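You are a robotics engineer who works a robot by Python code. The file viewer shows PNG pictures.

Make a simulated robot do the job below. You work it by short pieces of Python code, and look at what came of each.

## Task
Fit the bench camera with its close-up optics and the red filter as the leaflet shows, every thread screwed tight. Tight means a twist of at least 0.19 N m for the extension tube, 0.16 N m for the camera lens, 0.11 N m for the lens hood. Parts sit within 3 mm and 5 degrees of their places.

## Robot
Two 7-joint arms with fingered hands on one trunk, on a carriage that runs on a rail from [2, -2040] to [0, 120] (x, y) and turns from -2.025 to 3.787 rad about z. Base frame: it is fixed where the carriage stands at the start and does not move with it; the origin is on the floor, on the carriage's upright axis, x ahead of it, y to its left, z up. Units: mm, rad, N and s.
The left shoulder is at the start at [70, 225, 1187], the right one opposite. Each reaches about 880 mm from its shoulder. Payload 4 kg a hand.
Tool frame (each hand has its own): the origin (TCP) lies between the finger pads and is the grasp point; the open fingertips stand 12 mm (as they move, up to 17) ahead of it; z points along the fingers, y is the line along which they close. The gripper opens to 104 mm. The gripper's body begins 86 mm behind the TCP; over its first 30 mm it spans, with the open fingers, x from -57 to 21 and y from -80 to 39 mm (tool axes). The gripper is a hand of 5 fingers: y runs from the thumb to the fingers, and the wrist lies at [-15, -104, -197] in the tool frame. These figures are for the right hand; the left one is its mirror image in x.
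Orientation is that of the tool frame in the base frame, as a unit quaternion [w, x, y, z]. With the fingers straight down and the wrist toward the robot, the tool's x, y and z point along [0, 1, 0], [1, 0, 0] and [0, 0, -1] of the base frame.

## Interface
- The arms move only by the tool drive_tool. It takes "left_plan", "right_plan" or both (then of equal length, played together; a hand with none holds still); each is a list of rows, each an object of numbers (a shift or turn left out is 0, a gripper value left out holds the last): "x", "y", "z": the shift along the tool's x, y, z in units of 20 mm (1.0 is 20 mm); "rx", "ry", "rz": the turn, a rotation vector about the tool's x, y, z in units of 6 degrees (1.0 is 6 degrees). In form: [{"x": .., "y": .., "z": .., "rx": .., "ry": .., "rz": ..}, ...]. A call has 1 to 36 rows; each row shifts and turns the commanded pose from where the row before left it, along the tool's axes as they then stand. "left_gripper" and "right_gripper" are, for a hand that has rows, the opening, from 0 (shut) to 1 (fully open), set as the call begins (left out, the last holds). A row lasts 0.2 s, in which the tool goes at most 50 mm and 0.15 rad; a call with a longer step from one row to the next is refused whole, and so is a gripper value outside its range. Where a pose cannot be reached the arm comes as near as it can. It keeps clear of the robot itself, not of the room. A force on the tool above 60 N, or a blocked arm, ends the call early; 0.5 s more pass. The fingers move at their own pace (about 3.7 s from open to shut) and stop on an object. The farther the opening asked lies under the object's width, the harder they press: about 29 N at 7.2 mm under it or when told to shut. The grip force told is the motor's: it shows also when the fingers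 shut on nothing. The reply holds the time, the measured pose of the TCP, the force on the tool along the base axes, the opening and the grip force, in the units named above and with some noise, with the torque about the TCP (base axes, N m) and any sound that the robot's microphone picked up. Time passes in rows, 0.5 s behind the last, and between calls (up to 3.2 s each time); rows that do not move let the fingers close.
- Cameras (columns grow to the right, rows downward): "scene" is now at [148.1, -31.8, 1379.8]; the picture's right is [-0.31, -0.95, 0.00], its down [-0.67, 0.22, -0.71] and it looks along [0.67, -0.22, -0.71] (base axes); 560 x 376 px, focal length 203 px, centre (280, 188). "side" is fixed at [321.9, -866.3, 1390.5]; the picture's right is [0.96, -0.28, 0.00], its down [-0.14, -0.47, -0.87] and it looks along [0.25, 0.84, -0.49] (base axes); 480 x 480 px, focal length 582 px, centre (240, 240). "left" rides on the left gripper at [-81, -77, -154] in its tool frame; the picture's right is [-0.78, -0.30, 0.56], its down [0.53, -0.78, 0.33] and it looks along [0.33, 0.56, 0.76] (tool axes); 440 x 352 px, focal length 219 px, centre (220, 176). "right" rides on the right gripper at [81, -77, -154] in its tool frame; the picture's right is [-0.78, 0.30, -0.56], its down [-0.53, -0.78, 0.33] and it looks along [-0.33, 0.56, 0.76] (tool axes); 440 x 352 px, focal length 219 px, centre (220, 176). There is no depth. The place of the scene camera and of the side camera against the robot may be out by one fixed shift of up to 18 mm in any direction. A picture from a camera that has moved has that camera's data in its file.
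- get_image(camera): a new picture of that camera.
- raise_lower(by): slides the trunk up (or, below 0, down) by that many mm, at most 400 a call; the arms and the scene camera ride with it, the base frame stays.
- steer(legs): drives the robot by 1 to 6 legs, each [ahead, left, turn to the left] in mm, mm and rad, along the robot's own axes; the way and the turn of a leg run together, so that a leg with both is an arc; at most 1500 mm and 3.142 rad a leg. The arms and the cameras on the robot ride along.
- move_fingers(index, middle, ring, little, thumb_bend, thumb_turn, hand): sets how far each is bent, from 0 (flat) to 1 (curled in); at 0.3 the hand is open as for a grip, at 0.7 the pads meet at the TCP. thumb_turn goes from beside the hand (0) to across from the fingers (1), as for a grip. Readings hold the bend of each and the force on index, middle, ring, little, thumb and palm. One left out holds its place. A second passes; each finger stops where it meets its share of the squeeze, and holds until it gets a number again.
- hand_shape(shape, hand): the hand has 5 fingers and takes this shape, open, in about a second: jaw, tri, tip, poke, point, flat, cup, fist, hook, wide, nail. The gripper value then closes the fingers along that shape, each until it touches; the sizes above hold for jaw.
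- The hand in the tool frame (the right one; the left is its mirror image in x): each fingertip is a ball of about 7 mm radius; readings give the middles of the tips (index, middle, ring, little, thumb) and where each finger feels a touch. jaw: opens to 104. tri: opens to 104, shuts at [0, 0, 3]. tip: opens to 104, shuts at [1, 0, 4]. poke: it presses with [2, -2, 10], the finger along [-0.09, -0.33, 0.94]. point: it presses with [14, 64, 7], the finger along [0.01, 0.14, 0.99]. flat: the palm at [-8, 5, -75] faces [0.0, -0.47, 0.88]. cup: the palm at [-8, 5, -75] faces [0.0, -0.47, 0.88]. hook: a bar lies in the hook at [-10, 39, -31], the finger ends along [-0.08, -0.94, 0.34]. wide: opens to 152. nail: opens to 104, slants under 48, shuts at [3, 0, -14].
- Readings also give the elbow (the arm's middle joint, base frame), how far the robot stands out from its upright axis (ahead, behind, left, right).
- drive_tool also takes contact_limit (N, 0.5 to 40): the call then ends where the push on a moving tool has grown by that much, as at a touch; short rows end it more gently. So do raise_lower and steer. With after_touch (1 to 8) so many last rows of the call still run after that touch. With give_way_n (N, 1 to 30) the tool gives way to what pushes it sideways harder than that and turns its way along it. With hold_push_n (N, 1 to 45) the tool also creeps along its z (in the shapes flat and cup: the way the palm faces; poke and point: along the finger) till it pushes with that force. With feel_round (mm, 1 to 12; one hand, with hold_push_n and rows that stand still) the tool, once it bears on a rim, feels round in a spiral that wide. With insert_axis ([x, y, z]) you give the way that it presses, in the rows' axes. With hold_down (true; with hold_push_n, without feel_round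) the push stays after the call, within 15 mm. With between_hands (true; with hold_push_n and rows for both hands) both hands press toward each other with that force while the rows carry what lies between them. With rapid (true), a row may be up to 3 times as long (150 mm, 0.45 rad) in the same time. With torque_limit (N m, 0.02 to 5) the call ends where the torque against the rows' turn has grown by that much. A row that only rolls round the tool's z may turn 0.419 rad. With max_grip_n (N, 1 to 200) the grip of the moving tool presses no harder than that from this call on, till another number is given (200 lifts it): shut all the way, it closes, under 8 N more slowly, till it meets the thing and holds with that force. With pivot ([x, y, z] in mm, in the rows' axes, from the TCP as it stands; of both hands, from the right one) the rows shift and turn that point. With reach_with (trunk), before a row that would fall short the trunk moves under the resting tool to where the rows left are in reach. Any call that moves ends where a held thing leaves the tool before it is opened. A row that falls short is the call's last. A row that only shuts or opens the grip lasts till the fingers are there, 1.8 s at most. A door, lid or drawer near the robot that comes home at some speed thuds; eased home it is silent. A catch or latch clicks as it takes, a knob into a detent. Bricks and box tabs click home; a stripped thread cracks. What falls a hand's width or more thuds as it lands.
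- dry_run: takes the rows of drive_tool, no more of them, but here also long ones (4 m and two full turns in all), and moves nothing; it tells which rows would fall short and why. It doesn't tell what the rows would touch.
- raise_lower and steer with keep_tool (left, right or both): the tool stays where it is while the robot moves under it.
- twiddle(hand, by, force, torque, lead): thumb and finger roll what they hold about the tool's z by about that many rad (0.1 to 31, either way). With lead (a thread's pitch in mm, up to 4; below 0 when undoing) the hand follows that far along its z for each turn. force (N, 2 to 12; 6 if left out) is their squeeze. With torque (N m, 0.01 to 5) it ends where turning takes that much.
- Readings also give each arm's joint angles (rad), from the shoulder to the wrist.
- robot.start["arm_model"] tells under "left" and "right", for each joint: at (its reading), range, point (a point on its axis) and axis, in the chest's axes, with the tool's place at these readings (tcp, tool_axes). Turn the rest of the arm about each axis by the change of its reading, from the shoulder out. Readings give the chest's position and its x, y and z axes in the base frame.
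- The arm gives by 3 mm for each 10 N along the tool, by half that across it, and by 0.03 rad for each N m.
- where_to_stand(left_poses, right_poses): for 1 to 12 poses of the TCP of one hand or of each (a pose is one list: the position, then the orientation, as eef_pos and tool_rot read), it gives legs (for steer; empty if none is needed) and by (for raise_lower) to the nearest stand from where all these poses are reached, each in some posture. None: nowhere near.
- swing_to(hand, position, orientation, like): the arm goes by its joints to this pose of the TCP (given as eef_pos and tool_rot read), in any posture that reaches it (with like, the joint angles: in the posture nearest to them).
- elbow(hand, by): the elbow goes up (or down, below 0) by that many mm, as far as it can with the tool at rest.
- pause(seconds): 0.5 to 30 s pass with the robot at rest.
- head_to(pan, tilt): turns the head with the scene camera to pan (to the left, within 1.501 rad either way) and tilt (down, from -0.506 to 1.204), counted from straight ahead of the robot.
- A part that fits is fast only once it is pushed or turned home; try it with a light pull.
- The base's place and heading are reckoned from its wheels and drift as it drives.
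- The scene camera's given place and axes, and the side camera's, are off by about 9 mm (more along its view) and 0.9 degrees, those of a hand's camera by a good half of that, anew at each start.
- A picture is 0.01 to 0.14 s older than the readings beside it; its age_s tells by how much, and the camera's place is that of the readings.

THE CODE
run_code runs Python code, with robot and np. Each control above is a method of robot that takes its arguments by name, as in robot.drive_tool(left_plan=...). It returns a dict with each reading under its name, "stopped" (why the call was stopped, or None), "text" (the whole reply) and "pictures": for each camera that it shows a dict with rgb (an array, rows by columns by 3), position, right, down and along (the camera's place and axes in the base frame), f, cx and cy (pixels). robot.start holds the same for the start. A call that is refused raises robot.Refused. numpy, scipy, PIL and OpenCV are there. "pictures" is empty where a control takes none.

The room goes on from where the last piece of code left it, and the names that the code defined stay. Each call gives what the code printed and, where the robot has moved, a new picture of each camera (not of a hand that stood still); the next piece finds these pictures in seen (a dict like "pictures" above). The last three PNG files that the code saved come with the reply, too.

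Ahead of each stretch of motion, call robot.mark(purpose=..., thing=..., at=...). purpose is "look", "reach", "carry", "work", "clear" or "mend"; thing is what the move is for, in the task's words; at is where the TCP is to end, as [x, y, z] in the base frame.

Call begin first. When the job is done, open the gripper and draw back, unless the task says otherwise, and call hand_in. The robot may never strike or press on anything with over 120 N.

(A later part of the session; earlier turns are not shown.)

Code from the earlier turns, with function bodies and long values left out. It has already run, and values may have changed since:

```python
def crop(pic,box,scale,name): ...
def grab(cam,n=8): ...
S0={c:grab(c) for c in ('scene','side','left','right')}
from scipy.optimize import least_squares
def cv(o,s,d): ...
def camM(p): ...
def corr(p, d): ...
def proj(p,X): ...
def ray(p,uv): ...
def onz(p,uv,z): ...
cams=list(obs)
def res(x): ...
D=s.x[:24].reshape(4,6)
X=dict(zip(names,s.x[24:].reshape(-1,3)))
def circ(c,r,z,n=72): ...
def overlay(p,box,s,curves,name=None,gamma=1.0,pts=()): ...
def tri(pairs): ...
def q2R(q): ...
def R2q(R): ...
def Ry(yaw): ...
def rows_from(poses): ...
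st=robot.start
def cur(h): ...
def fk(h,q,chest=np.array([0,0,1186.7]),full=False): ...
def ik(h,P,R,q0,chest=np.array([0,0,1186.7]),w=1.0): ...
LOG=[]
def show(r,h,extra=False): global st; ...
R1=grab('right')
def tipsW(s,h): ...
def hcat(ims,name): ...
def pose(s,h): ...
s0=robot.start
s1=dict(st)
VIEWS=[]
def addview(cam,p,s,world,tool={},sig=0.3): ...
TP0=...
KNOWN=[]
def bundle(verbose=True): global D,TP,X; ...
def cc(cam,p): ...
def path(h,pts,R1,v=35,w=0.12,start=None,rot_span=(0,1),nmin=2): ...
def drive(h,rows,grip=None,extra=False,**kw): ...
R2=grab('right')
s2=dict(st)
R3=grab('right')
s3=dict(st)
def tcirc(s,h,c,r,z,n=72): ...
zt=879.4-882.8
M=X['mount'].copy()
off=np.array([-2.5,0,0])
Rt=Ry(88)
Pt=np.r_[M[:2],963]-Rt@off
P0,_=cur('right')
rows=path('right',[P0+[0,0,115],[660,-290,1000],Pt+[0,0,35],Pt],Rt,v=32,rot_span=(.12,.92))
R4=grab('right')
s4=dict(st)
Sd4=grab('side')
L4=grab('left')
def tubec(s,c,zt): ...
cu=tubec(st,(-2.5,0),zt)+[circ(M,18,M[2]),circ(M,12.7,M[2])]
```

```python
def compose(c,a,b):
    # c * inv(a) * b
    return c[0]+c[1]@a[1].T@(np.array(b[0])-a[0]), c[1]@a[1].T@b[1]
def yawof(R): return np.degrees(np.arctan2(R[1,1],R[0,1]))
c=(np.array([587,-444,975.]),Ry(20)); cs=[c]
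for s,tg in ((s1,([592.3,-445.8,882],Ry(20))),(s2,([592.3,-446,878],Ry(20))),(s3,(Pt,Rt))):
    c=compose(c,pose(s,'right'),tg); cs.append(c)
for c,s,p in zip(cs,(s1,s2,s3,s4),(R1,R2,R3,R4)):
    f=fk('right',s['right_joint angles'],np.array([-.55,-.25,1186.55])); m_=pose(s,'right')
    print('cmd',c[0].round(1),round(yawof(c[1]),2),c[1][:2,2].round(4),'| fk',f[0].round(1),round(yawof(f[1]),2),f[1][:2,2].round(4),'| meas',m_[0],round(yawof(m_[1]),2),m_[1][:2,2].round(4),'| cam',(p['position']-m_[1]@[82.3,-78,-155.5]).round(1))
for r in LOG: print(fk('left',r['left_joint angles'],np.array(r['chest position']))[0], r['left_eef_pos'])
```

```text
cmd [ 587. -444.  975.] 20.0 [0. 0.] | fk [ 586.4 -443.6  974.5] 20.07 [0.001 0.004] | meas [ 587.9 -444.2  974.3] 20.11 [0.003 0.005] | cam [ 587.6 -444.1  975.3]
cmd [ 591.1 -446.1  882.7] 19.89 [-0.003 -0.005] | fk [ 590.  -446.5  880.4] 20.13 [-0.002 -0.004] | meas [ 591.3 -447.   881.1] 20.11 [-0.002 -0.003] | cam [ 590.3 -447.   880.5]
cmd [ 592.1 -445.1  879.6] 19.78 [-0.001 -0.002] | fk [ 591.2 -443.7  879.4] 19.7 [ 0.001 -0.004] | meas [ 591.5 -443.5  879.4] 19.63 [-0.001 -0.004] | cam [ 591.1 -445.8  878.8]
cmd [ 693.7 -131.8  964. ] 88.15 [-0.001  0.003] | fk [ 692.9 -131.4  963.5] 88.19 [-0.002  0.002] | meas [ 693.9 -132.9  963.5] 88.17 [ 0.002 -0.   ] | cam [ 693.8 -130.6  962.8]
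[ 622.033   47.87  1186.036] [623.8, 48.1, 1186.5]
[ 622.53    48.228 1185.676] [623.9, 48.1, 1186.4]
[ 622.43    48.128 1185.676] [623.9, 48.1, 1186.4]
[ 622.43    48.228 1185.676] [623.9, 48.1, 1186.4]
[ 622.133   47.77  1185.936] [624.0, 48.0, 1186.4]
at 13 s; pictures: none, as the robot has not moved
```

```python
import inspect
def bundle(verbose=False):
    global D,X,TP,E
    names=sorted({k for v in VIEWS for k in v['world']}); tn=list(TP0); nv=len(VIEWS)
    def unpack(x):
        a=24;b=a+3*len(names);c=b+3*len(tn)
        return x[:24].reshape(4,6),x[a:b].reshape(-1,3),x[b:c].reshape(-1,3),x[c:].reshape(nv,9)
    def res(x,pr=False):
        D,Xw,Xt,E=unpack(x); r=[]
        for j,v in enumerate(VIEWS):
            q=corr(v['p'],D[cams.index(v['cam'])]+E[j,:6]); out={}; Mq=camM(q)
            def pj(Xp):
                c=Mq@(Xp-q['position']); return np.array([q['cx']+q['f']*c[0]/c[2],q['cy']+q['f']*c[1]/c[2]])
            for k,uv in v['world'].items():
                e=pj(Xw[names.index(k)])-uv; r+=list(e/v['sig']); out[k]=e.round(1).tolist()
            for (h,k),uv in v['tool'].items():
                P,R=v.setdefault('pose'+h,pose(v['s'],h)); pt=Xt[tn.index(k)]*([-1,1,1] if h=='left' else 1)
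                e=pj(P+E[j,6:]+R@pt)-uv; r+=list(e/(0.9 if 'tip' in k else 0.45)); out[h[0]+k]=e.round(1).tolist()
            hand=v['cam'] in('left','right')
            r+=list(E[j,:3]/(1. if hand else .02))+list(E[j,3:6]/(.002 if hand else .0001))+list(E[j,6:]/.9)
            if pr: print(v['cam'],out,E[j].round(3))
        for i,c in enumerate(cams):
            s=(8,.012) if c in('scene','side') else (4,.007)
            r+=list(D[i,:3]/s[0])+list(D[i,3:]/s[1])
        zs=[Xw[names.index(k),2] for k in('FL','FR','BL','BR')]
        r+=list((np.array(zs)-np.mean(zs))/.2); r.append((Xw[names.index('red'),2]-Xw[names.index('green'),2])/.2)
        for k in tn: r+=list((Xt[tn.index(k)]-TP0[k])/(np.array([.7,.7,1.5]) if 'tip' in k else 30))
        for k,a,val,sg in KNOWN: r.append((Xw[names.index(k),a]-val)/sg)
        return np.array(r)
    x0=np.r_[D.ravel(),np.ravel([X.get(k,[650,-150,900]) for k in names]),np.ravel([TP.get(k,TP0[k]) for k in tn]),np.zeros(9*nv)]
    s=least_squares(res,x0,x_scale='jac',ftol=1e-5); print('cost',s.cost,len(s.fun)-len(x0))
    D,Xw,Xt,E=unpack(s.x); X=dict(zip(names,Xw)); TP=dict(zip(tn,Xt))
    sd=unpack(np.sqrt(np.diag(np.linalg.inv(s.jac.T@s.jac))))[1]
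    for j,v in enumerate(VIEWS): v['fit']=corr(v['p'],D[cams.index(v['cam'])]+E[j,:6])
    if verbose: res(s.x,True); print(D); print(TP)
    for k,e in zip(names,sd): print(k,X[k].round(1),e.round(1))
TP0['g_tIP']=[10,-28,-17];TP0['g_DIP']=[16,25,-10]
addview('side',Sd4,s4,cv((305,205),14,dict(mount=(344,567))),{('right','g_tIP'):(305+433/14,205+319/14),('right','g_DIP'):(305+153/14,205+148/14)})
addview('right',R4,s4,{**cv((115,165),8,dict(FL=(449,150),FR=(153,761),BR=(533,917))),**cv((125,80),7,dict(hood=(938-720,181),green=(1229-720,147),red=(1487-720,360)))},{('right','g_tIP'):(115+755/8,165+625/8),('right','g_DIP'):(115+837/8,165+95/8)})
bundle(True)
M=X['mount'].copy()
def cyl(c,tilt,prof):
    # c: top centre, tilt: xy shift per mm down; prof: (r, depth)
    ax=np.array([tilt[0],tilt[1],-1.]);ax/=np.linalg.norm(ax);u=np.cross([0,1,0],ax);u/=np.linalg.norm(u);v=np.cross(ax,u);a=np.linspace(0,2*np.pi,72)
    return [np.array(c)+ax*d+r*(np.outer(np.cos(a),u)+np.outer(np.sin(a),v)) for r,d in prof]
top=tri([(VIEWS[-1]['fit'],(115+861/8,165+397/8)),(VIEWS[-2]['fit'],(305+374/14,205+264/14))]);print(top)
TUBE=[(16,0),(12.7,0),(16,20),(12.5,26)]
cu=cyl(top,(0,0),TUBE)+[circ(M,18,M[2]),circ(M,12.7,M[2])]
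hcat([overlay(VIEWS[-1]['fit'],(175,185,245,250),11,c_,None,1) for c_ in (cu,[])],'a.png')
hcat([overlay(cc('side',Sd4),(305,205,355,265),14,cu,None,.8),overlay(corr(L4,D[1]+E[4,:6]),(360,135,405,180),16,cu,None,.8)],'b.png')
```

```text
cost 26.373974900883912 131
side {'mount': [0.1, 0.0], 'FL': [0.1, -0.1], 'FR': [0.0, -0.0], 'BR': [-0.2, -0.0], 'red': [-0.0, 0.1], 'green': [-0.0, 0.2], 'hood': [-0.0, -0.1], 'lens': [-0.0, 0.1], 'tube': [0.0, 0.0], 'rtIP-': [0.1, -0.1], 'rttip': [-0.3, 0.9]} [ 0.     0.001  0.    -0.     0.     0.     0.098  0.228  0.581]
side {'ltIP+': [0.2, -0.1], 'lPIP': [0.1, -0.1], 'lDIP': [0.1, -0.1], 'lttip': [-1.1, 0.3], 'rtIP-': [-0.1, 0.1], 'rttip': [0.4, -1.2]} [ 0.    -0.001 -0.     0.     0.    -0.    -0.45  -0.42  -1.078]
scene {'mount': [-0.1, 0.1], 'BL': [0.1, 0.1], 'FL': [0.1, 0.1], 'FR': [-0.2, 0.1], 'BR': [-0.2, 0.3], 'red': [0.1, -0.2], 'green': [-0.0, -0.2], 'hood': [0.0, 0.2], 'lens': [0.1, -0.4], 'tube': [0.1, 0.1], 'lttip': [0.3, -0.3], 'rtIP+': [-0.1, 0.2], 'rPIP': [-0.2, -0.0], 'rDIP': [-0.2, -0.2], 'ritip': [0.5, -0.1], 'rttip': [0.6, 0.7]} [-0.     0.     0.    -0.    -0.     0.    -0.17  -0.19   0.329]
scene {'rtIP+': [-0.2, -0.3], 'rPIP': [0.3, -0.1], 'ritip': [0.4, -0.2]} [ 0.    -0.    -0.     0.     0.    -0.    -0.203  0.272 -0.426]
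left {'mount': [0.1, -0.0], 'BL': [-0.0, 0.1], 'FL': [0.1, 0.1], 'FR': [-0.1, -0.3], 'BR': [0.0, 0.1], 'red': [-0.1, -0.0], 'green': [0.0, 0.1], 'hood': [-0.0, -0.1], 'lPIP': [0.0, -0.1], 'lDIP': [0.2, -0.1], 'litip': [0.5, 0.3], 'ltIP+': [-0.2, 0.1], 'lttip': [-0.3, -0.0]} [-0.261 -0.275 -0.091  0.    -0.    -0.     0.326 -0.128 -0.089]
right {'mount': [-0.1, 0.0], 'FL': [0.0, -0.0], 'BL': [0.1, -0.1], 'FR': [-0.1, -0.0], 'BR': [-0.1, 0.2], 'lens': [0.0, -0.1], 'tube': [0.1, -0.1]} [ 0.264 -0.339  0.069  0.001  0.001 -0.     0.    -0.     0.   ]
right {'lens': [-0.1, -0.0], 'tube': [-0.1, 0.0], 'FR': [-0.0, 0.2], 'BR': [0.0, -0.3], 'ritip': [0.7, 0.0], 'rtIP+': [-0.2, -0.0], 'rDIP': [0.2, 0.2], 'rPIP': [0.0, 0.3], 'rttip': [0.4, -1.5]} [-0.425 -0.311  0.813  0.001 -0.     0.001 -1.098  0.708  0.447]
right {'lens': [-0.1, 0.1], 'tube': [0.0, -0.1]} [-0.404 -0.307  0.224  0.    -0.    -0.    -0.    -0.     0.   ]
side {'mount': [-0.0, -0.0], 'rg_tIP': [0.0, -0.0], 'rg_DIP': [-0.1, 0.0]} [-0.    -0.     0.     0.    -0.    -0.     0.111 -0.058 -0.017]
right {'FL': [0.1, -0.0], 'FR': [-0.1, -0.1], 'BR': [0.1, 0.3], 'hood': [-0.1, -0.0], 'green': [0.1, -0.0], 'red': [-0.0, -0.1], 'rg_tIP': [-0.0, -0.0], 'rg_DIP': [0.0, 0.0]} [ 0.549  1.103 -1.354 -0.001  0.    -0.    -0.107  0.06   0.009]
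[[ 4.334  6.179  2.461  0.005  0.001  0.005]
 [-4.175 -4.396 -1.455  0.005 -0.003 -0.002]
 [-0.253  2.328 -3.974  0.006  0.007 -0.001]
 [-5.692 -1.763  4.875  0.002  0.008  0.001]]
{'ttip': array([  0.083, -60.292,   2.729]), 'itip': array([ 6.884, 58.463,  3.351]), 'tIP+': array([  9.866, -52.729, -18.619]), 'tIP-': array([ -7.986, -52.374, -20.15 ]), 'PIP': array([ 16.76 ,  44.735, -35.593]), 'DIP': array([ 15.08 ,  53.1  , -12.023]), 'g_tIP': array([  6.648, -30.812, -12.976]), 'g_DIP': array([14.501, 30.809, -5.045])}
BL [726.3 -78.1 863.7] [1.2 0.9 1.7]
BR [ 726.1 -179.1  863.6] [1.1 0.8 1.7]
FL [665.8 -78.4 863.6] [1.  0.9 1.7]
FR [ 665.7 -178.8  863.7] [1.  0.8 1.6]
green [645.5  82.3 862.4] [1.2 1.3 2. ]
hood [597.8  -4.9 889.3] [1.  1.  1.7]
lens [ 636.9 -362.5  913. ] [1.  0.7 1.5]
mount [ 695.2 -129.2  925.9] [1.  0.8 1.6]
red [728.7  78.4 862.4] [1.4 1.3 2. ]
tube [ 590.8 -446.   881.9] [0.9 0.8 1.5]
[ 694.889 -132.493  966.775]
at 13 s; pictures: a.png, b.png
```

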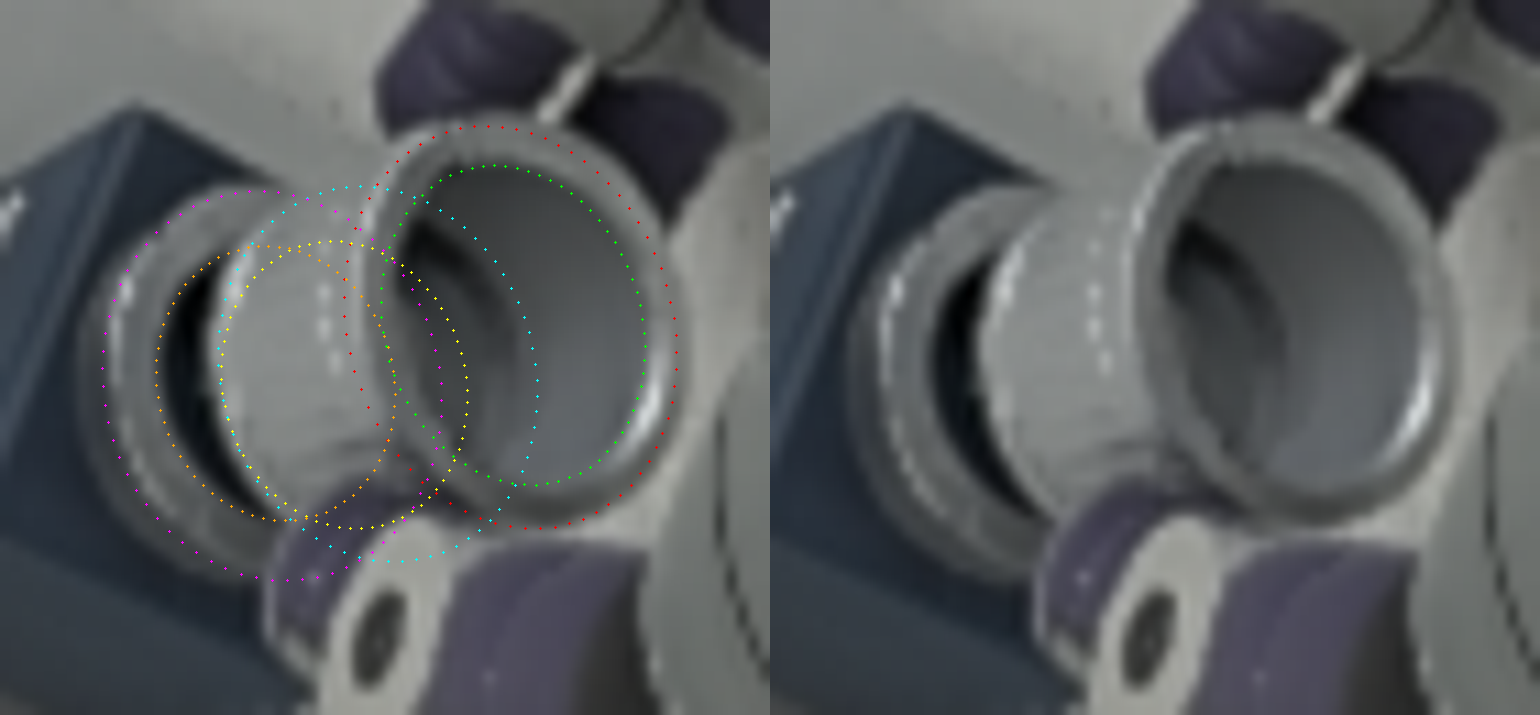

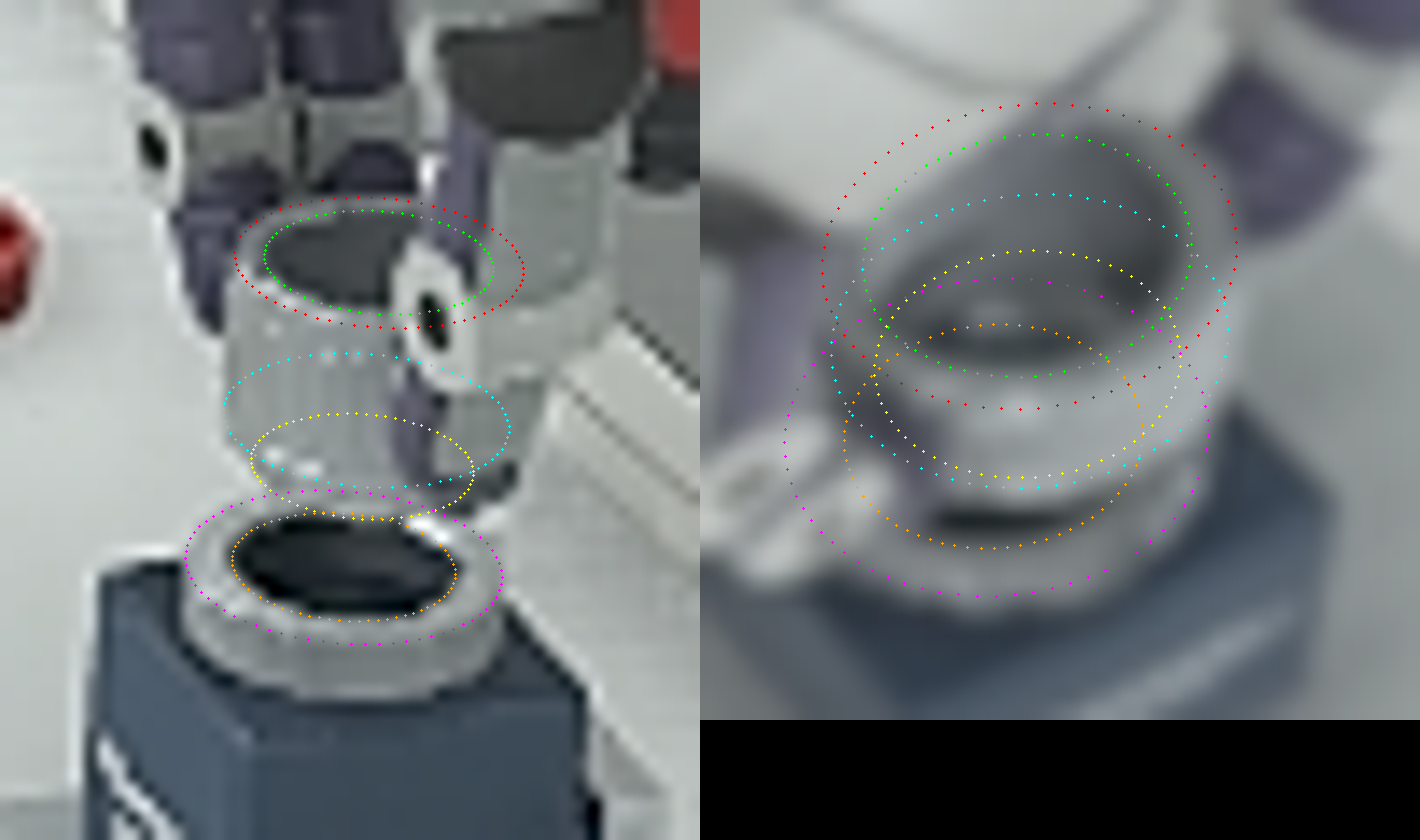

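```python
def rel(h,deltas):
    R=cur(h)[1]; return [dict(zip('xyz',map(float,R.T@np.array(d,float)/20))) for d in deltas]
def fkp(h,s=None):
    s=s or st; return fk(h,s[h+'_joint angles'],np.array([-.55,-.25,s['chest position'][2]]))[0]
rows=rel('right',[(.2,1.4,-3),(.2,1.4,-4),(0,0,-3),(0,0,-2)]+[(0,0,-1)]*11)
r=drive('right',rows,contact_limit=3,extra=True); print(fkp('right'))
```

```text
t 16.1 stop stopped in row 12 (right hand): the force on the tool changed by as much as was asked; the commanded pose now lies on the row's line, as far along as the tool got | pos [693.4, -129.8, 947.9] yaw 88.2 z [-0.    -0.002 -1.   ] F [1.1, 0.0, 0.5] T [-0.01, 0.02, -0.01] open 25.7 grip 12.1 ff [4.8, 5.8, 0.0, 0.0, 10.5, 0.0]
     right_touch : [[7.4, 14.6, 3.8], [-6.8, 13.7, 4.3], None, None, [0.0, -16.8, 3.4]]
     right joints allow a turn about the tool's z of : [3.142, -0.175]
     stopped in row 12 (right hand) : the force on the tool changed by as much as was asked; the commanded pose now lies on the row's line, as far along as the tool got
    tips [[9.1, 19.2, 3.7], [-9.6, 17.1, 3.8], [-24.6, -4.0, -66.0], [-37.5, -5.2, -70.7], [0.5, -21.1, 3.3]] q [1.293, 0.262, -0.852, 0.668, 1.51, -1.524, -1.251] elbow [394.3, -296.8, 1108.2] chest [-0.7, -0.2, 1186.5]
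[ 693.098 -129.425  946.857]
at 16 s; pictures: scene, right, side
```

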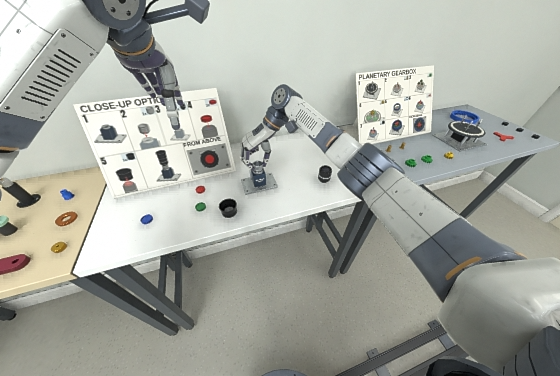

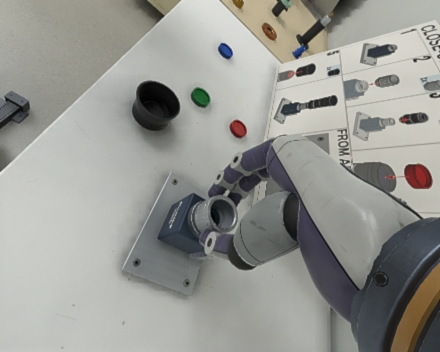

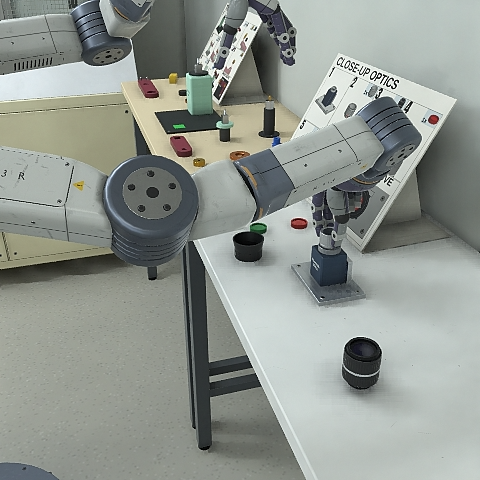

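```python
R5=grab('right'); s5=dict(st); Sd5=grab('side'); L5=grab('left')
def darkspot(p,uv,rad=2.5):
    g=p['f32'].mean(2); u=np.array(uv,float)
    from scipy.ndimage import gaussian_filter, map_coordinates
    gs=gaussian_filter(g,1.0); xs=np.arange(-6,6.01,.1); XX,YY=np.meshgrid(u[0]+xs,u[1]+xs)
    v=map_coordinates(gs,[YY-.5,XX-.5],order=3); i=np.unravel_index(v.argmin(),v.shape); return np.array([XX[i],YY[i]])
def fitcam(cam,p,ob,sig=.3):
    d0=D[cams.index(cam)]
    def f(e):
        q=corr(p,d0+e); return np.r_[np.ravel([(proj(q,X[k])-uv)/sig for k,uv in ob.items()]),e[:3]/1.2,e[3:]/.002]
    s=least_squares(f,np.zeros(6),x_scale=[1,1,1,.002,.002,.002]); print('camfit',s.x.round(3),round(s.cost,2)); return corr(p,d0+s.x)
def holecam(cam,p,ks): 
    c=cc(cam,p); return fitcam(cam,p,{k:darkspot(p,proj(c,X[k])) for k in ks})
c5=holecam('right',R5,('FL','FR','BR'))
cu=cyl([M[0],M[1],950.5],(0,0),TUBE)+[circ(M,18,M[2])]
hcat([overlay(c5,(175,185,245,250),11,c_,None,1) for c_ in (cu,[])],'a.png')
hcat([overlay(cc('side',Sd5),(305,210,355,270),14,cu,None,.8),overlay(corr(L5,D[1]+E[4,:6]),(360,135,405,180),16,cu,None,.8)],'b.png')
```

```text
camfit [ 0.177  1.593 -0.58  -0.001  0.     0.   ] 1.58
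at 16 s; pictures: a.png, b.png
```

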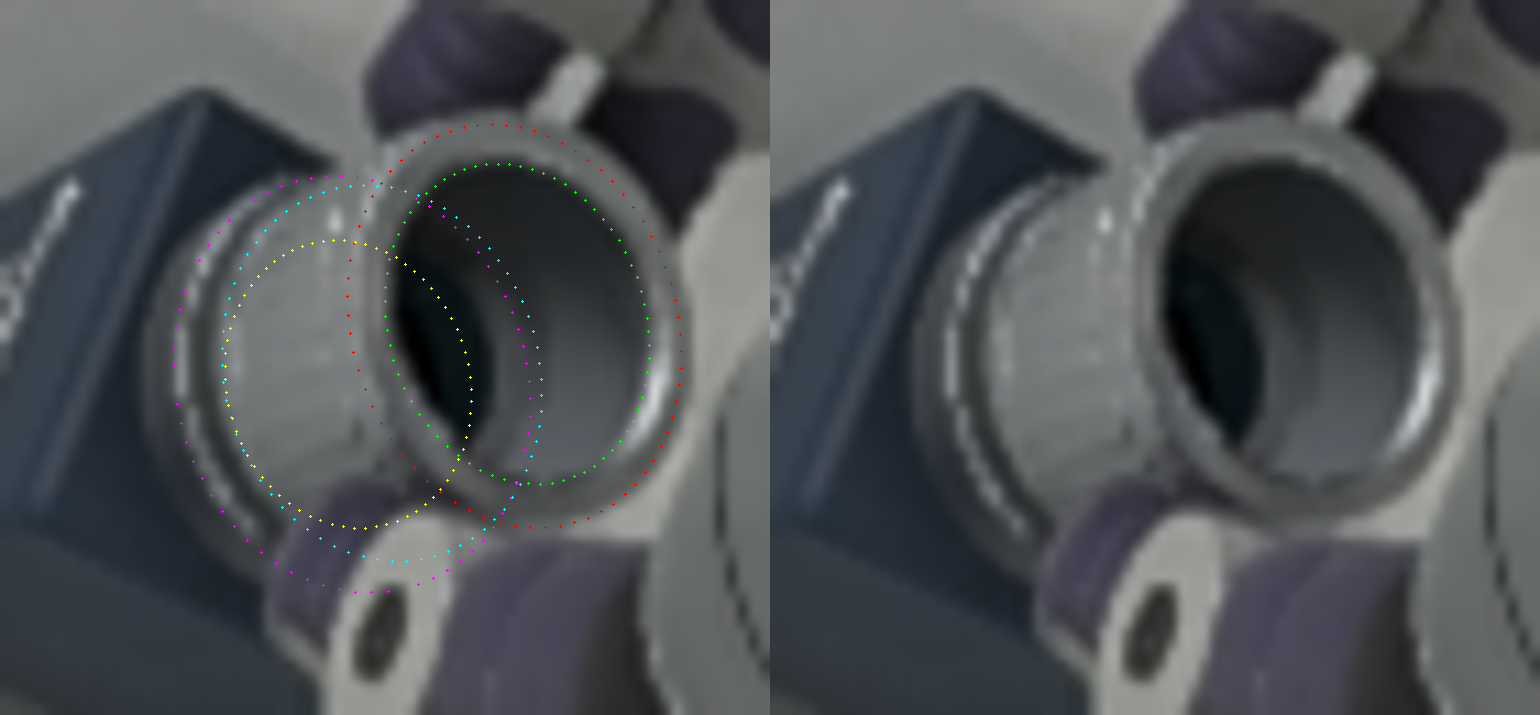

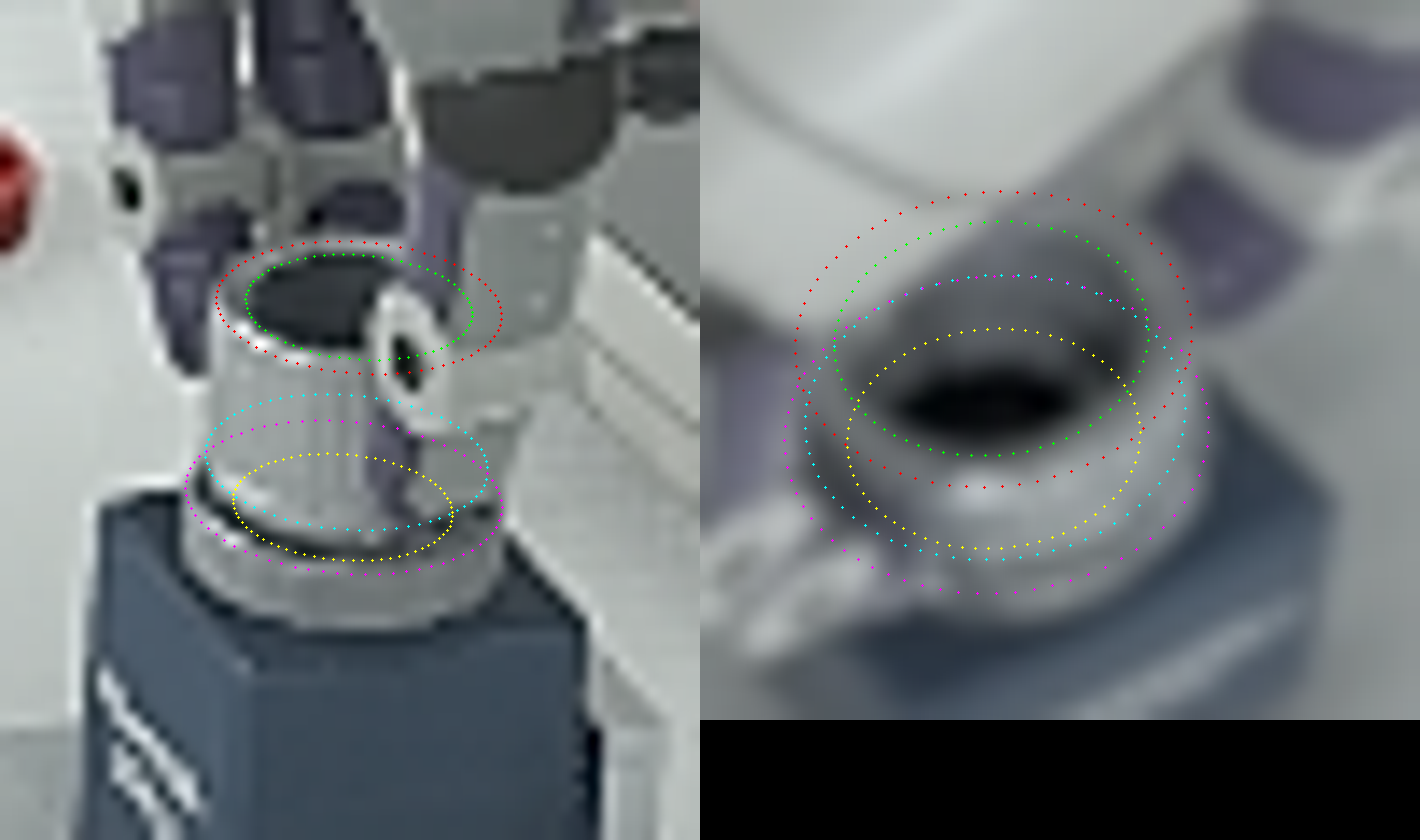

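```python
robot.mark(purpose='work',thing='extension tube',at=[695,-129,944])
r=drive('right',[{'rz':.5},{'rz':1.}]+[{'rz':1.7}]*6+[{'rz':1.}],hold_push_n=4,torque_limit=0.15,pivot=[-1.5,0.2,0],extra=True); print(fkp('right'))
```

```text
t 18.6 stop None | pos [692.9, -129.2, 947.2] yaw 11.9 z [-0.002  0.001 -1.   ] F [0.7, -3.3, 3.3] T [-0.02, 0.0, 0.06] open 26.1 grip 12.0 ff [4.6, 6.2, 0.0, 0.1, 11.1, 0.1]
     right_touch : [[8.2, 13.8, 2.8], [-7.6, 14.5, 3.8], None, None, [-0.9, -17.2, 3.0]]
     right joints allow a turn about the tool's z of : [1.92, -1.571]
    tips [[9.1, 19.0, 3.2], [-9.6, 17.1, 3.8], [-24.6, -4.0, -66.0], [-37.5, -5.2, -70.7], [0.5, -21.1, 3.3]] q [1.094, 0.443, -0.913, 1.401, 0.737, -1.321, 0.511] elbow [353.6, -356.2, 1052.1] chest [-1.1, -0.6, 1186.6]
[ 693.562 -128.27   946.439]
at 19 s; pictures: scene, right, side
```

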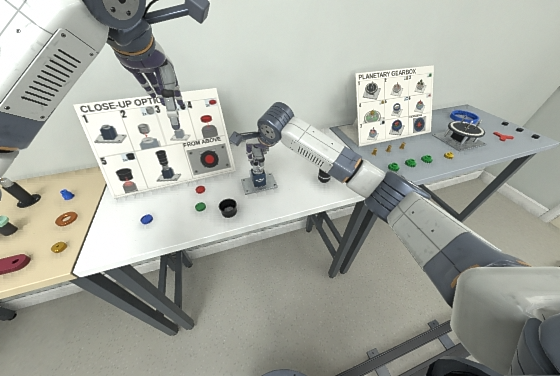

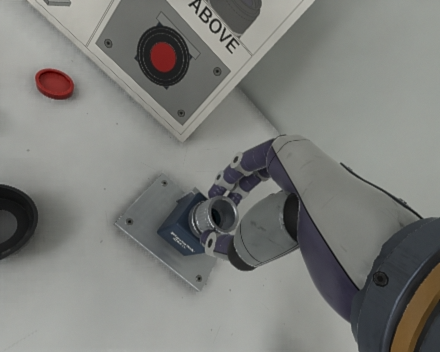

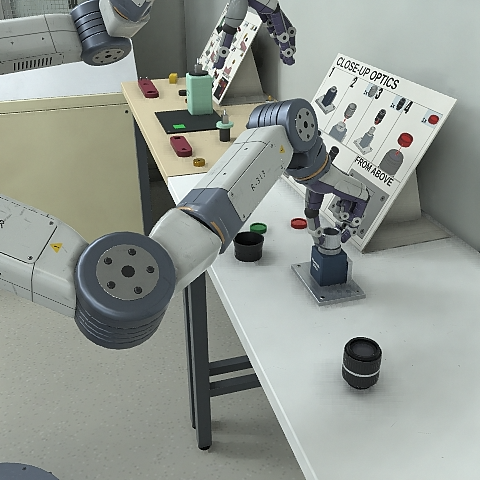

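```python
rows=[{'rz':1.,'x':-.5/20}]+[{'rz':1.7}]*6+[{'rz':.8}]
r=drive('right',rows,hold_push_n=4,torque_limit=0.15,pivot=[-1.0,0.2,0],extra=True); print(fkp('right'))
```

```text
t 20.6 stop None | pos [694.5, -129.2, 948.1] yaw -60.0 z [-0.001  0.002 -1.   ] F [-4.4, -1.8, 4.3] T [0.04, 0.05, 0.02] open 26.6 grip 12.0 ff [5.6, 7.8, 0.0, 0.1, 11.9, 0.1]
     right_touch : [[7.7, 14.2, 3.0], [-6.7, 13.2, 4.2], None, None, [-0.1, -16.8, 3.1]]
     right joints allow a turn about the tool's z of : [0.524, -2.793]
    tips [[8.8, 19.0, 3.2], [-9.3, 17.8, 4.2], [-24.6, -4.0, -66.0], [-37.5, -5.2, -70.7], [0.5, -21.1, 3.3]] q [1.164, 0.093, -0.895, 1.068, 0.206, -1.923, 1.552] elbow [388.2, -239.4, 1063.7] chest [-0.8, -0.5, 1187.4]
[ 694.019 -128.968  946.984]
at 21 s; pictures: scene, right, side
```

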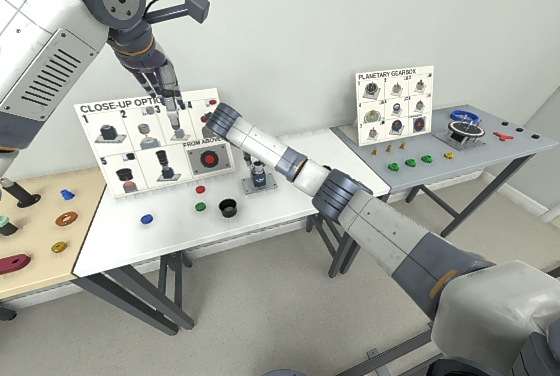

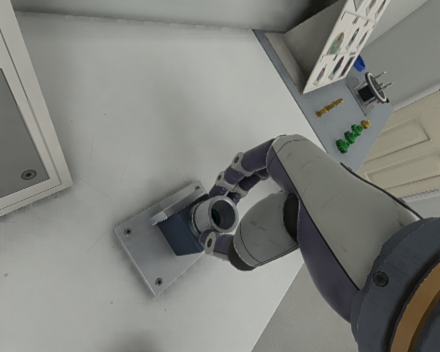

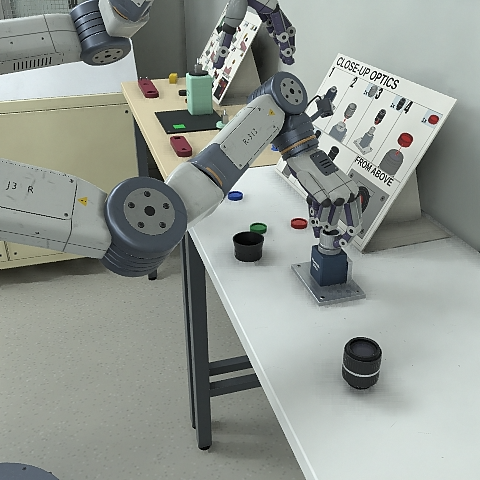

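```python
R6=grab('right'); s6=dict(st); Sd6=grab('side')
c6=holecam('right',R6,('FL','BL','BR'))
hcat([overlay(c6,(175,185,245,250),11,c_,None,1) for c_ in (cu,[])],'a.png')
hcat([overlay(cc('side',p),(305,210,355,270),14,cu[:2],None,.8) for p in (Sd5,Sd6)],'b.png')
```

```text
camfit [-4.516 -1.606 -1.276  0.    -0.002  0.003] 11.84
at 21 s; pictures: a.png, b.png
```

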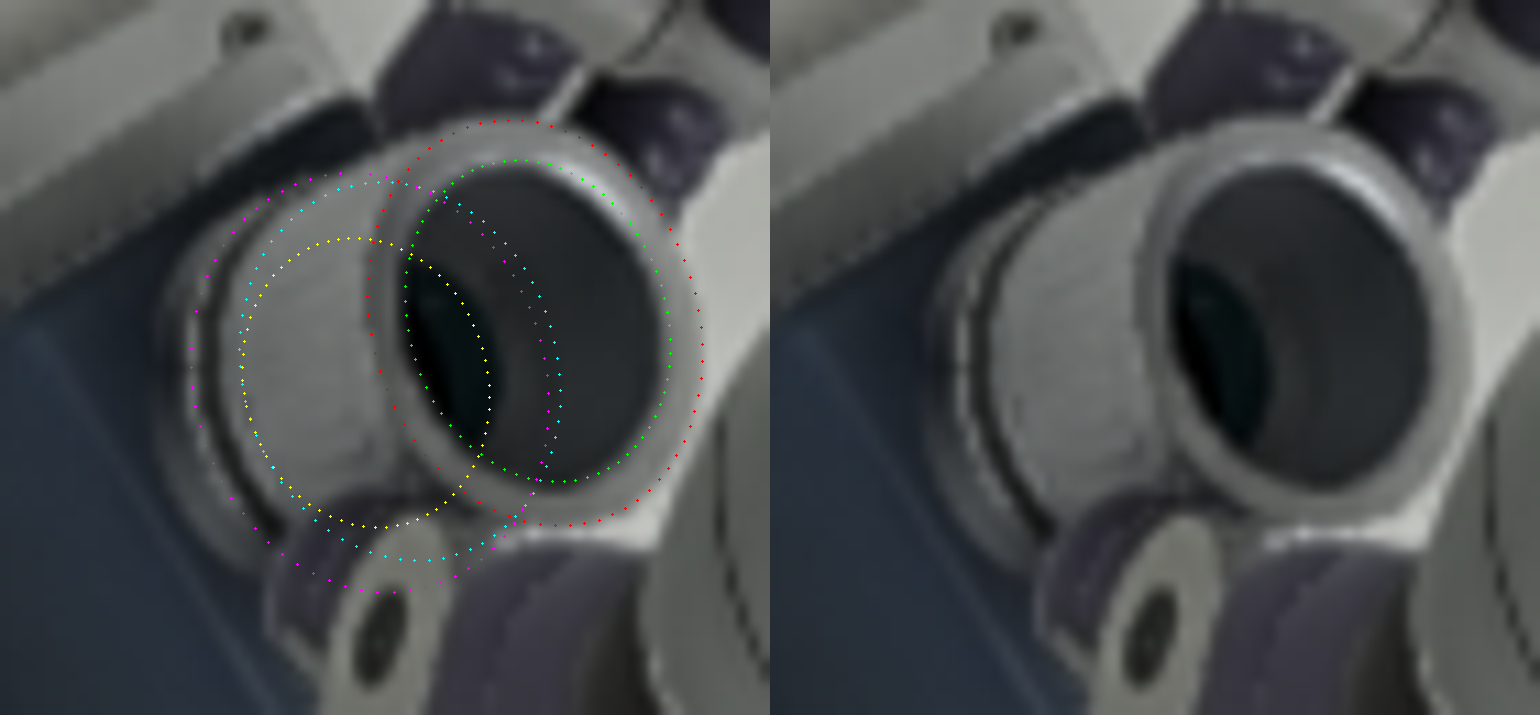

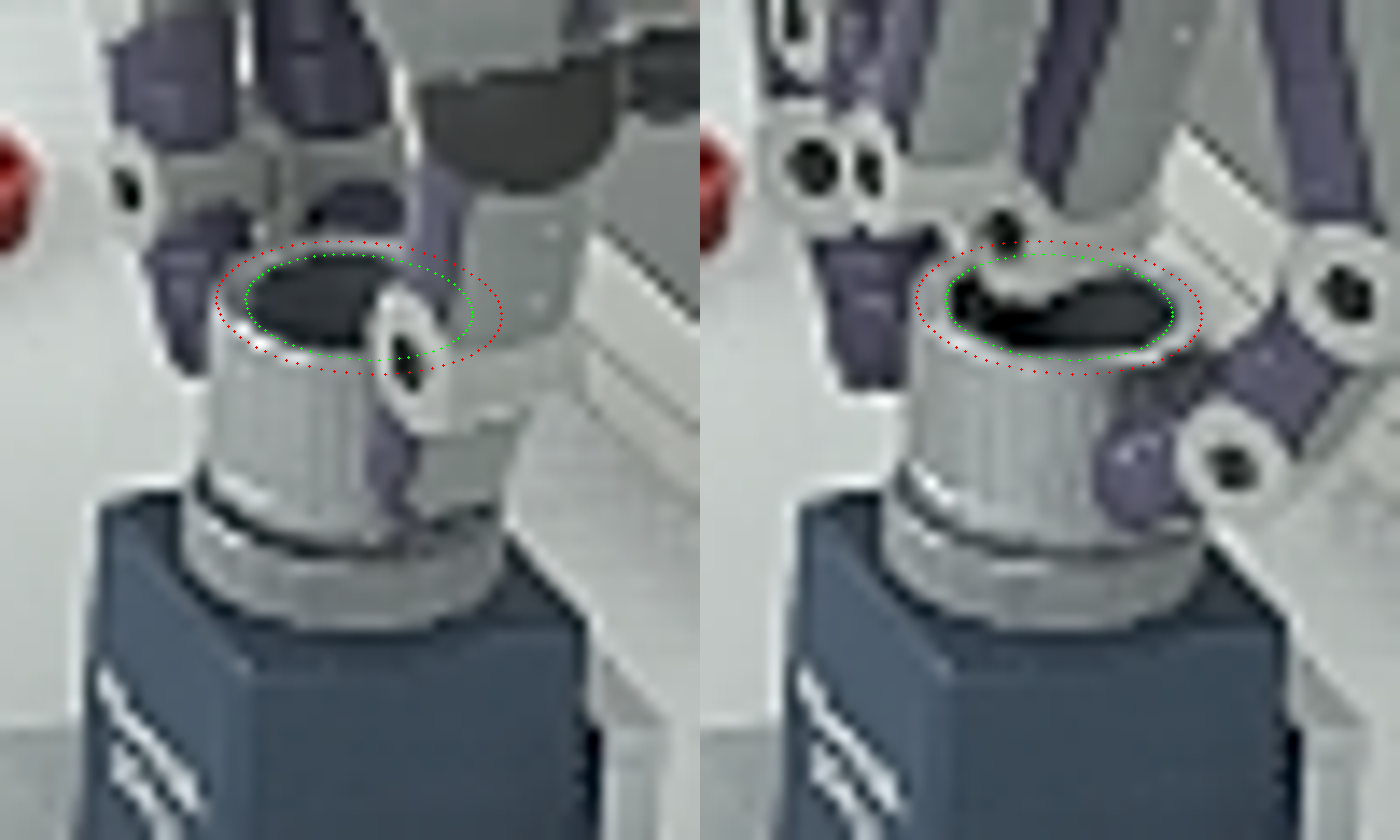

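```python
def prof(total,vmax):
    # rows of rz (deg total), eased ends
    n=int(np.ceil(abs(total)/vmax+0.9)); w=np.ones(n); w[0]=w[-1]=.55
    return [{'rz':float(x)} for x in w/w.sum()*total/6]
def back(h,opening,yaw,shift=(0,0,0)):
    y=yawof(cur(h)[1]); rows=[{}]
    if np.linalg.norm(shift)>0.15:
        rows+= [{**rel(h,[shift])[0],'rz':-1.}]; y+=6
    r=drive(h,rows+prof(y-yaw,20),grip=opening/104); print('   fk',fkp(h).round(1)); return r
def stroke(h,yaw,grip,tl,push=3,v=10.5,pivot=None):
    y=yawof(cur(h)[1]); kw=dict(hold_push_n=push) if push else {}
    if pivot is not None: kw['pivot']=pivot
    r=drive(h,[{}]+prof(y-yaw,v),grip=0,max_grip_n=grip,torque_limit=tl,**kw); print('   fk',fkp(h).round(1)); return r
r=back('right',40,88,(-1.0,-.3,0))
r=drive('right',[{},{},{}],grip=0,max_grip_n=8); print(fkp('right'))
```

```text
t 24.1 stop None | pos [695.7, -128.8, 946.4] yaw 88.1 z [ 0.     0.006 -1.   ] F [-0.4, 0.0, 0.6] T [-0.02, 0.0, -0.01] open 40.3 grip 0.1 ff [0.0, 0.0, 0.0, 0.0, 0.1, 0.0]
     right joints allow a turn about the tool's z of : [3.142, -0.175]
   fk [ 694.4 -128.8  946.9]
t 25.9 stop None | pos [695.8, -129.0, 946.3] yaw 87.9 z [-0.002  0.006 -1.   ] F [-1.0, -0.5, -0.1] T [0.01, 0.03, 0.01] open 26.1 grip 8.3 ff [3.6, 2.6, 0.0, 0.1, 6.9, 0.1]
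     left_mean force : [0.22, -0.01, 0.26]
     right_mean force : [0.08, -0.18, 0.12]
     right_touch : [[7.0, 14.9, 4.1], [-5.4, 13.8, 2.6], None, None, [1.5, -16.4, 2.8]]
     right joints allow a turn about the tool's z of : [3.142, -0.175]
[ 694.335 -129.133  946.724]
at 26 s; pictures: scene, right, side
```

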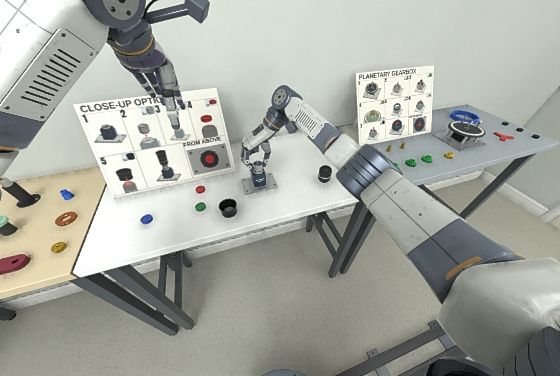

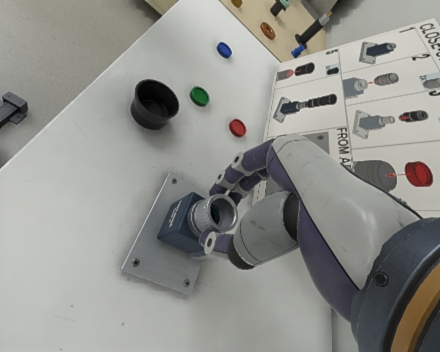

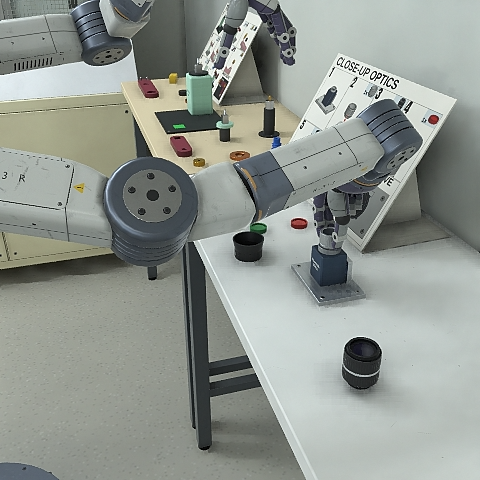

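```python
r=drive('right',prof(148,10.5),hold_push_n=3,torque_limit=0.13); print(fkp('right'))
Sd7=grab('side')
hcat([overlay(cc('side',p),(305,210,355,270),14,cu[:2],None,.8) for p in (Sd6,Sd7)],'b.png')
```

```text
t 29.5 stop None | pos [693.7, -129.7, 944.2] yaw -60.1 z [ 0.001  0.004 -1.   ] F [-4.3, -2.2, 2.5] T [-0.03, 0.02, 0.04] open 26.7 grip 7.8 ff [3.8, 3.8, 0.0, 0.0, 7.8, 0.0]
     right_touch : [[7.0, 15.1, 4.2], [-8.0, 13.9, 3.4], None, None, [-1.0, -17.4, 2.6]]
     right joints allow a turn about the tool's z of : [0.524, -2.793]
[ 693.292 -129.117  944.282]
at 30 s; pictures: scene, right, side, b.png
```

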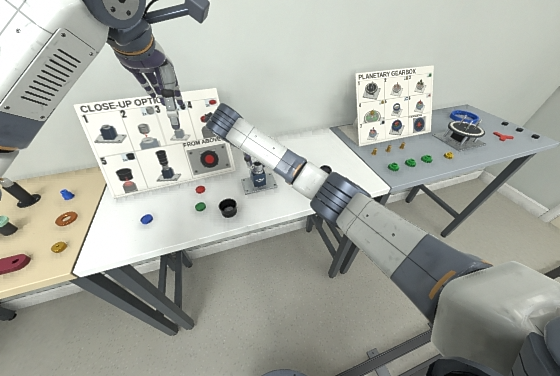

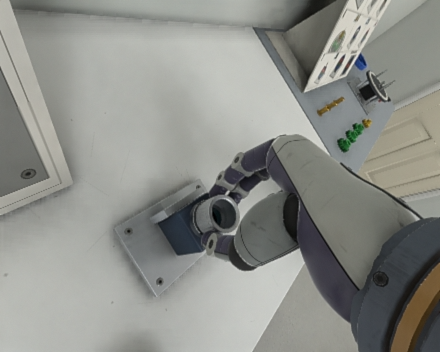

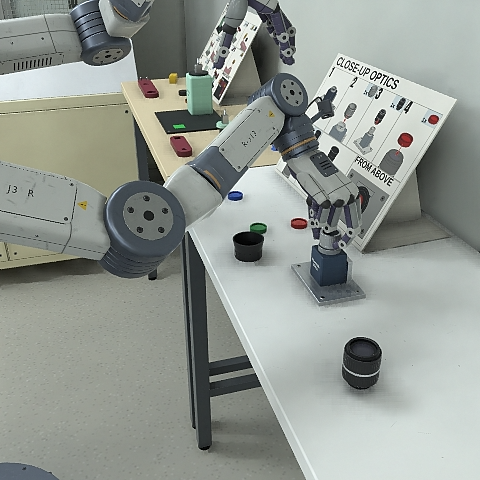

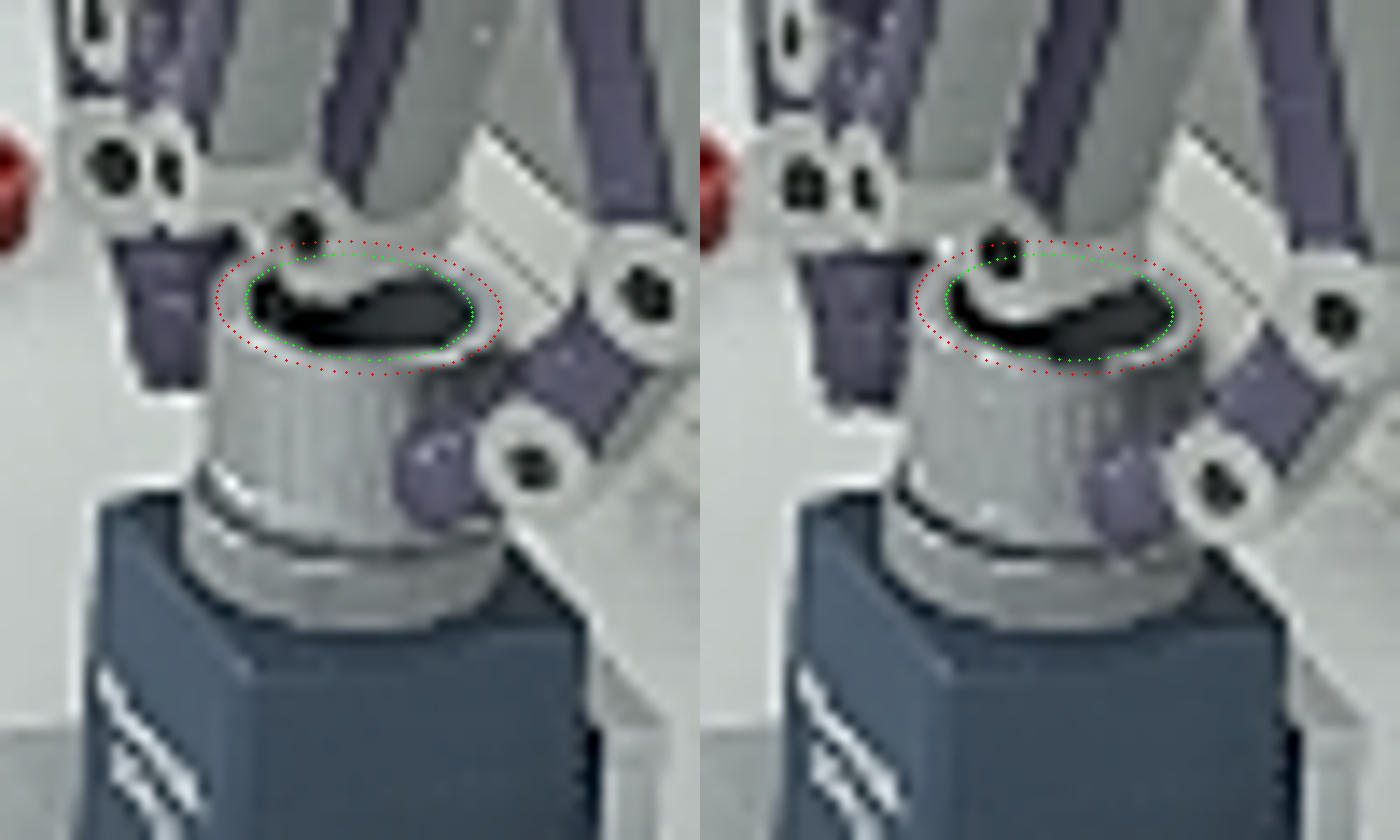

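```python
PIV=[0.7,-.15,0]
def back(h,opening,yaw,shift=(0,0,0),pivot=None):
    y=yawof(cur(h)[1]); rows=[{}]
    if np.linalg.norm(shift)>0.15:
        rows+= [{**rel(h,[shift])[0],'rz':-1.}]; y+=6
    r=drive(h,rows+prof(y-yaw,20),grip=opening/104,**({'pivot':pivot} if pivot else {})); print('   fk',fkp(h).round(1)); return r
r=back('right',40,88,(0,0,2),PIV)
r=stroke('right',-60,8,.13,push=2,pivot=PIV)
Sd8=grab('side')
hcat([overlay(cc('side',p),(305,210,355,270),14,cu[:2],None,.8) for p in (Sd7,Sd8)],'b.png')
```

```text
t 33.0 stop None | pos [695.3, -129.0, 945.0] yaw 87.9 z [-0.002  0.006 -1.   ] F [-0.6, -0.4, -0.3] T [-0.01, -0.01, 0.0] open 41.2 grip 0.1 ff [0.0, 0.1, 0.0, 0.1, 0.0, 0.1]
     right joints allow a turn about the tool's z of : [3.142, -0.175]
   fk [ 695.1 -128.8  945.8]
t 38.1 stop None | pos [693.5, -130.9, 944.5] yaw -60.1 z [ 0.006  0.002 -1.   ] F [-4.9, -2.6, 1.9] T [0.01, 0.05, 0.02] open 24.7 grip 8.1 ff [3.1, 4.9, 0.1, 0.0, 7.6, 0.1]
     right_touch : [[7.1, 14.0, 4.6], [-6.5, 13.0, 4.0], None, None, [-1.0, -17.1, 3.1]]
     right joints allow a turn about the tool's z of : [0.698, -2.793]
   fk [ 693.1 -129.9  944.1]
at 38 s; pictures: scene, side, b.png
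```

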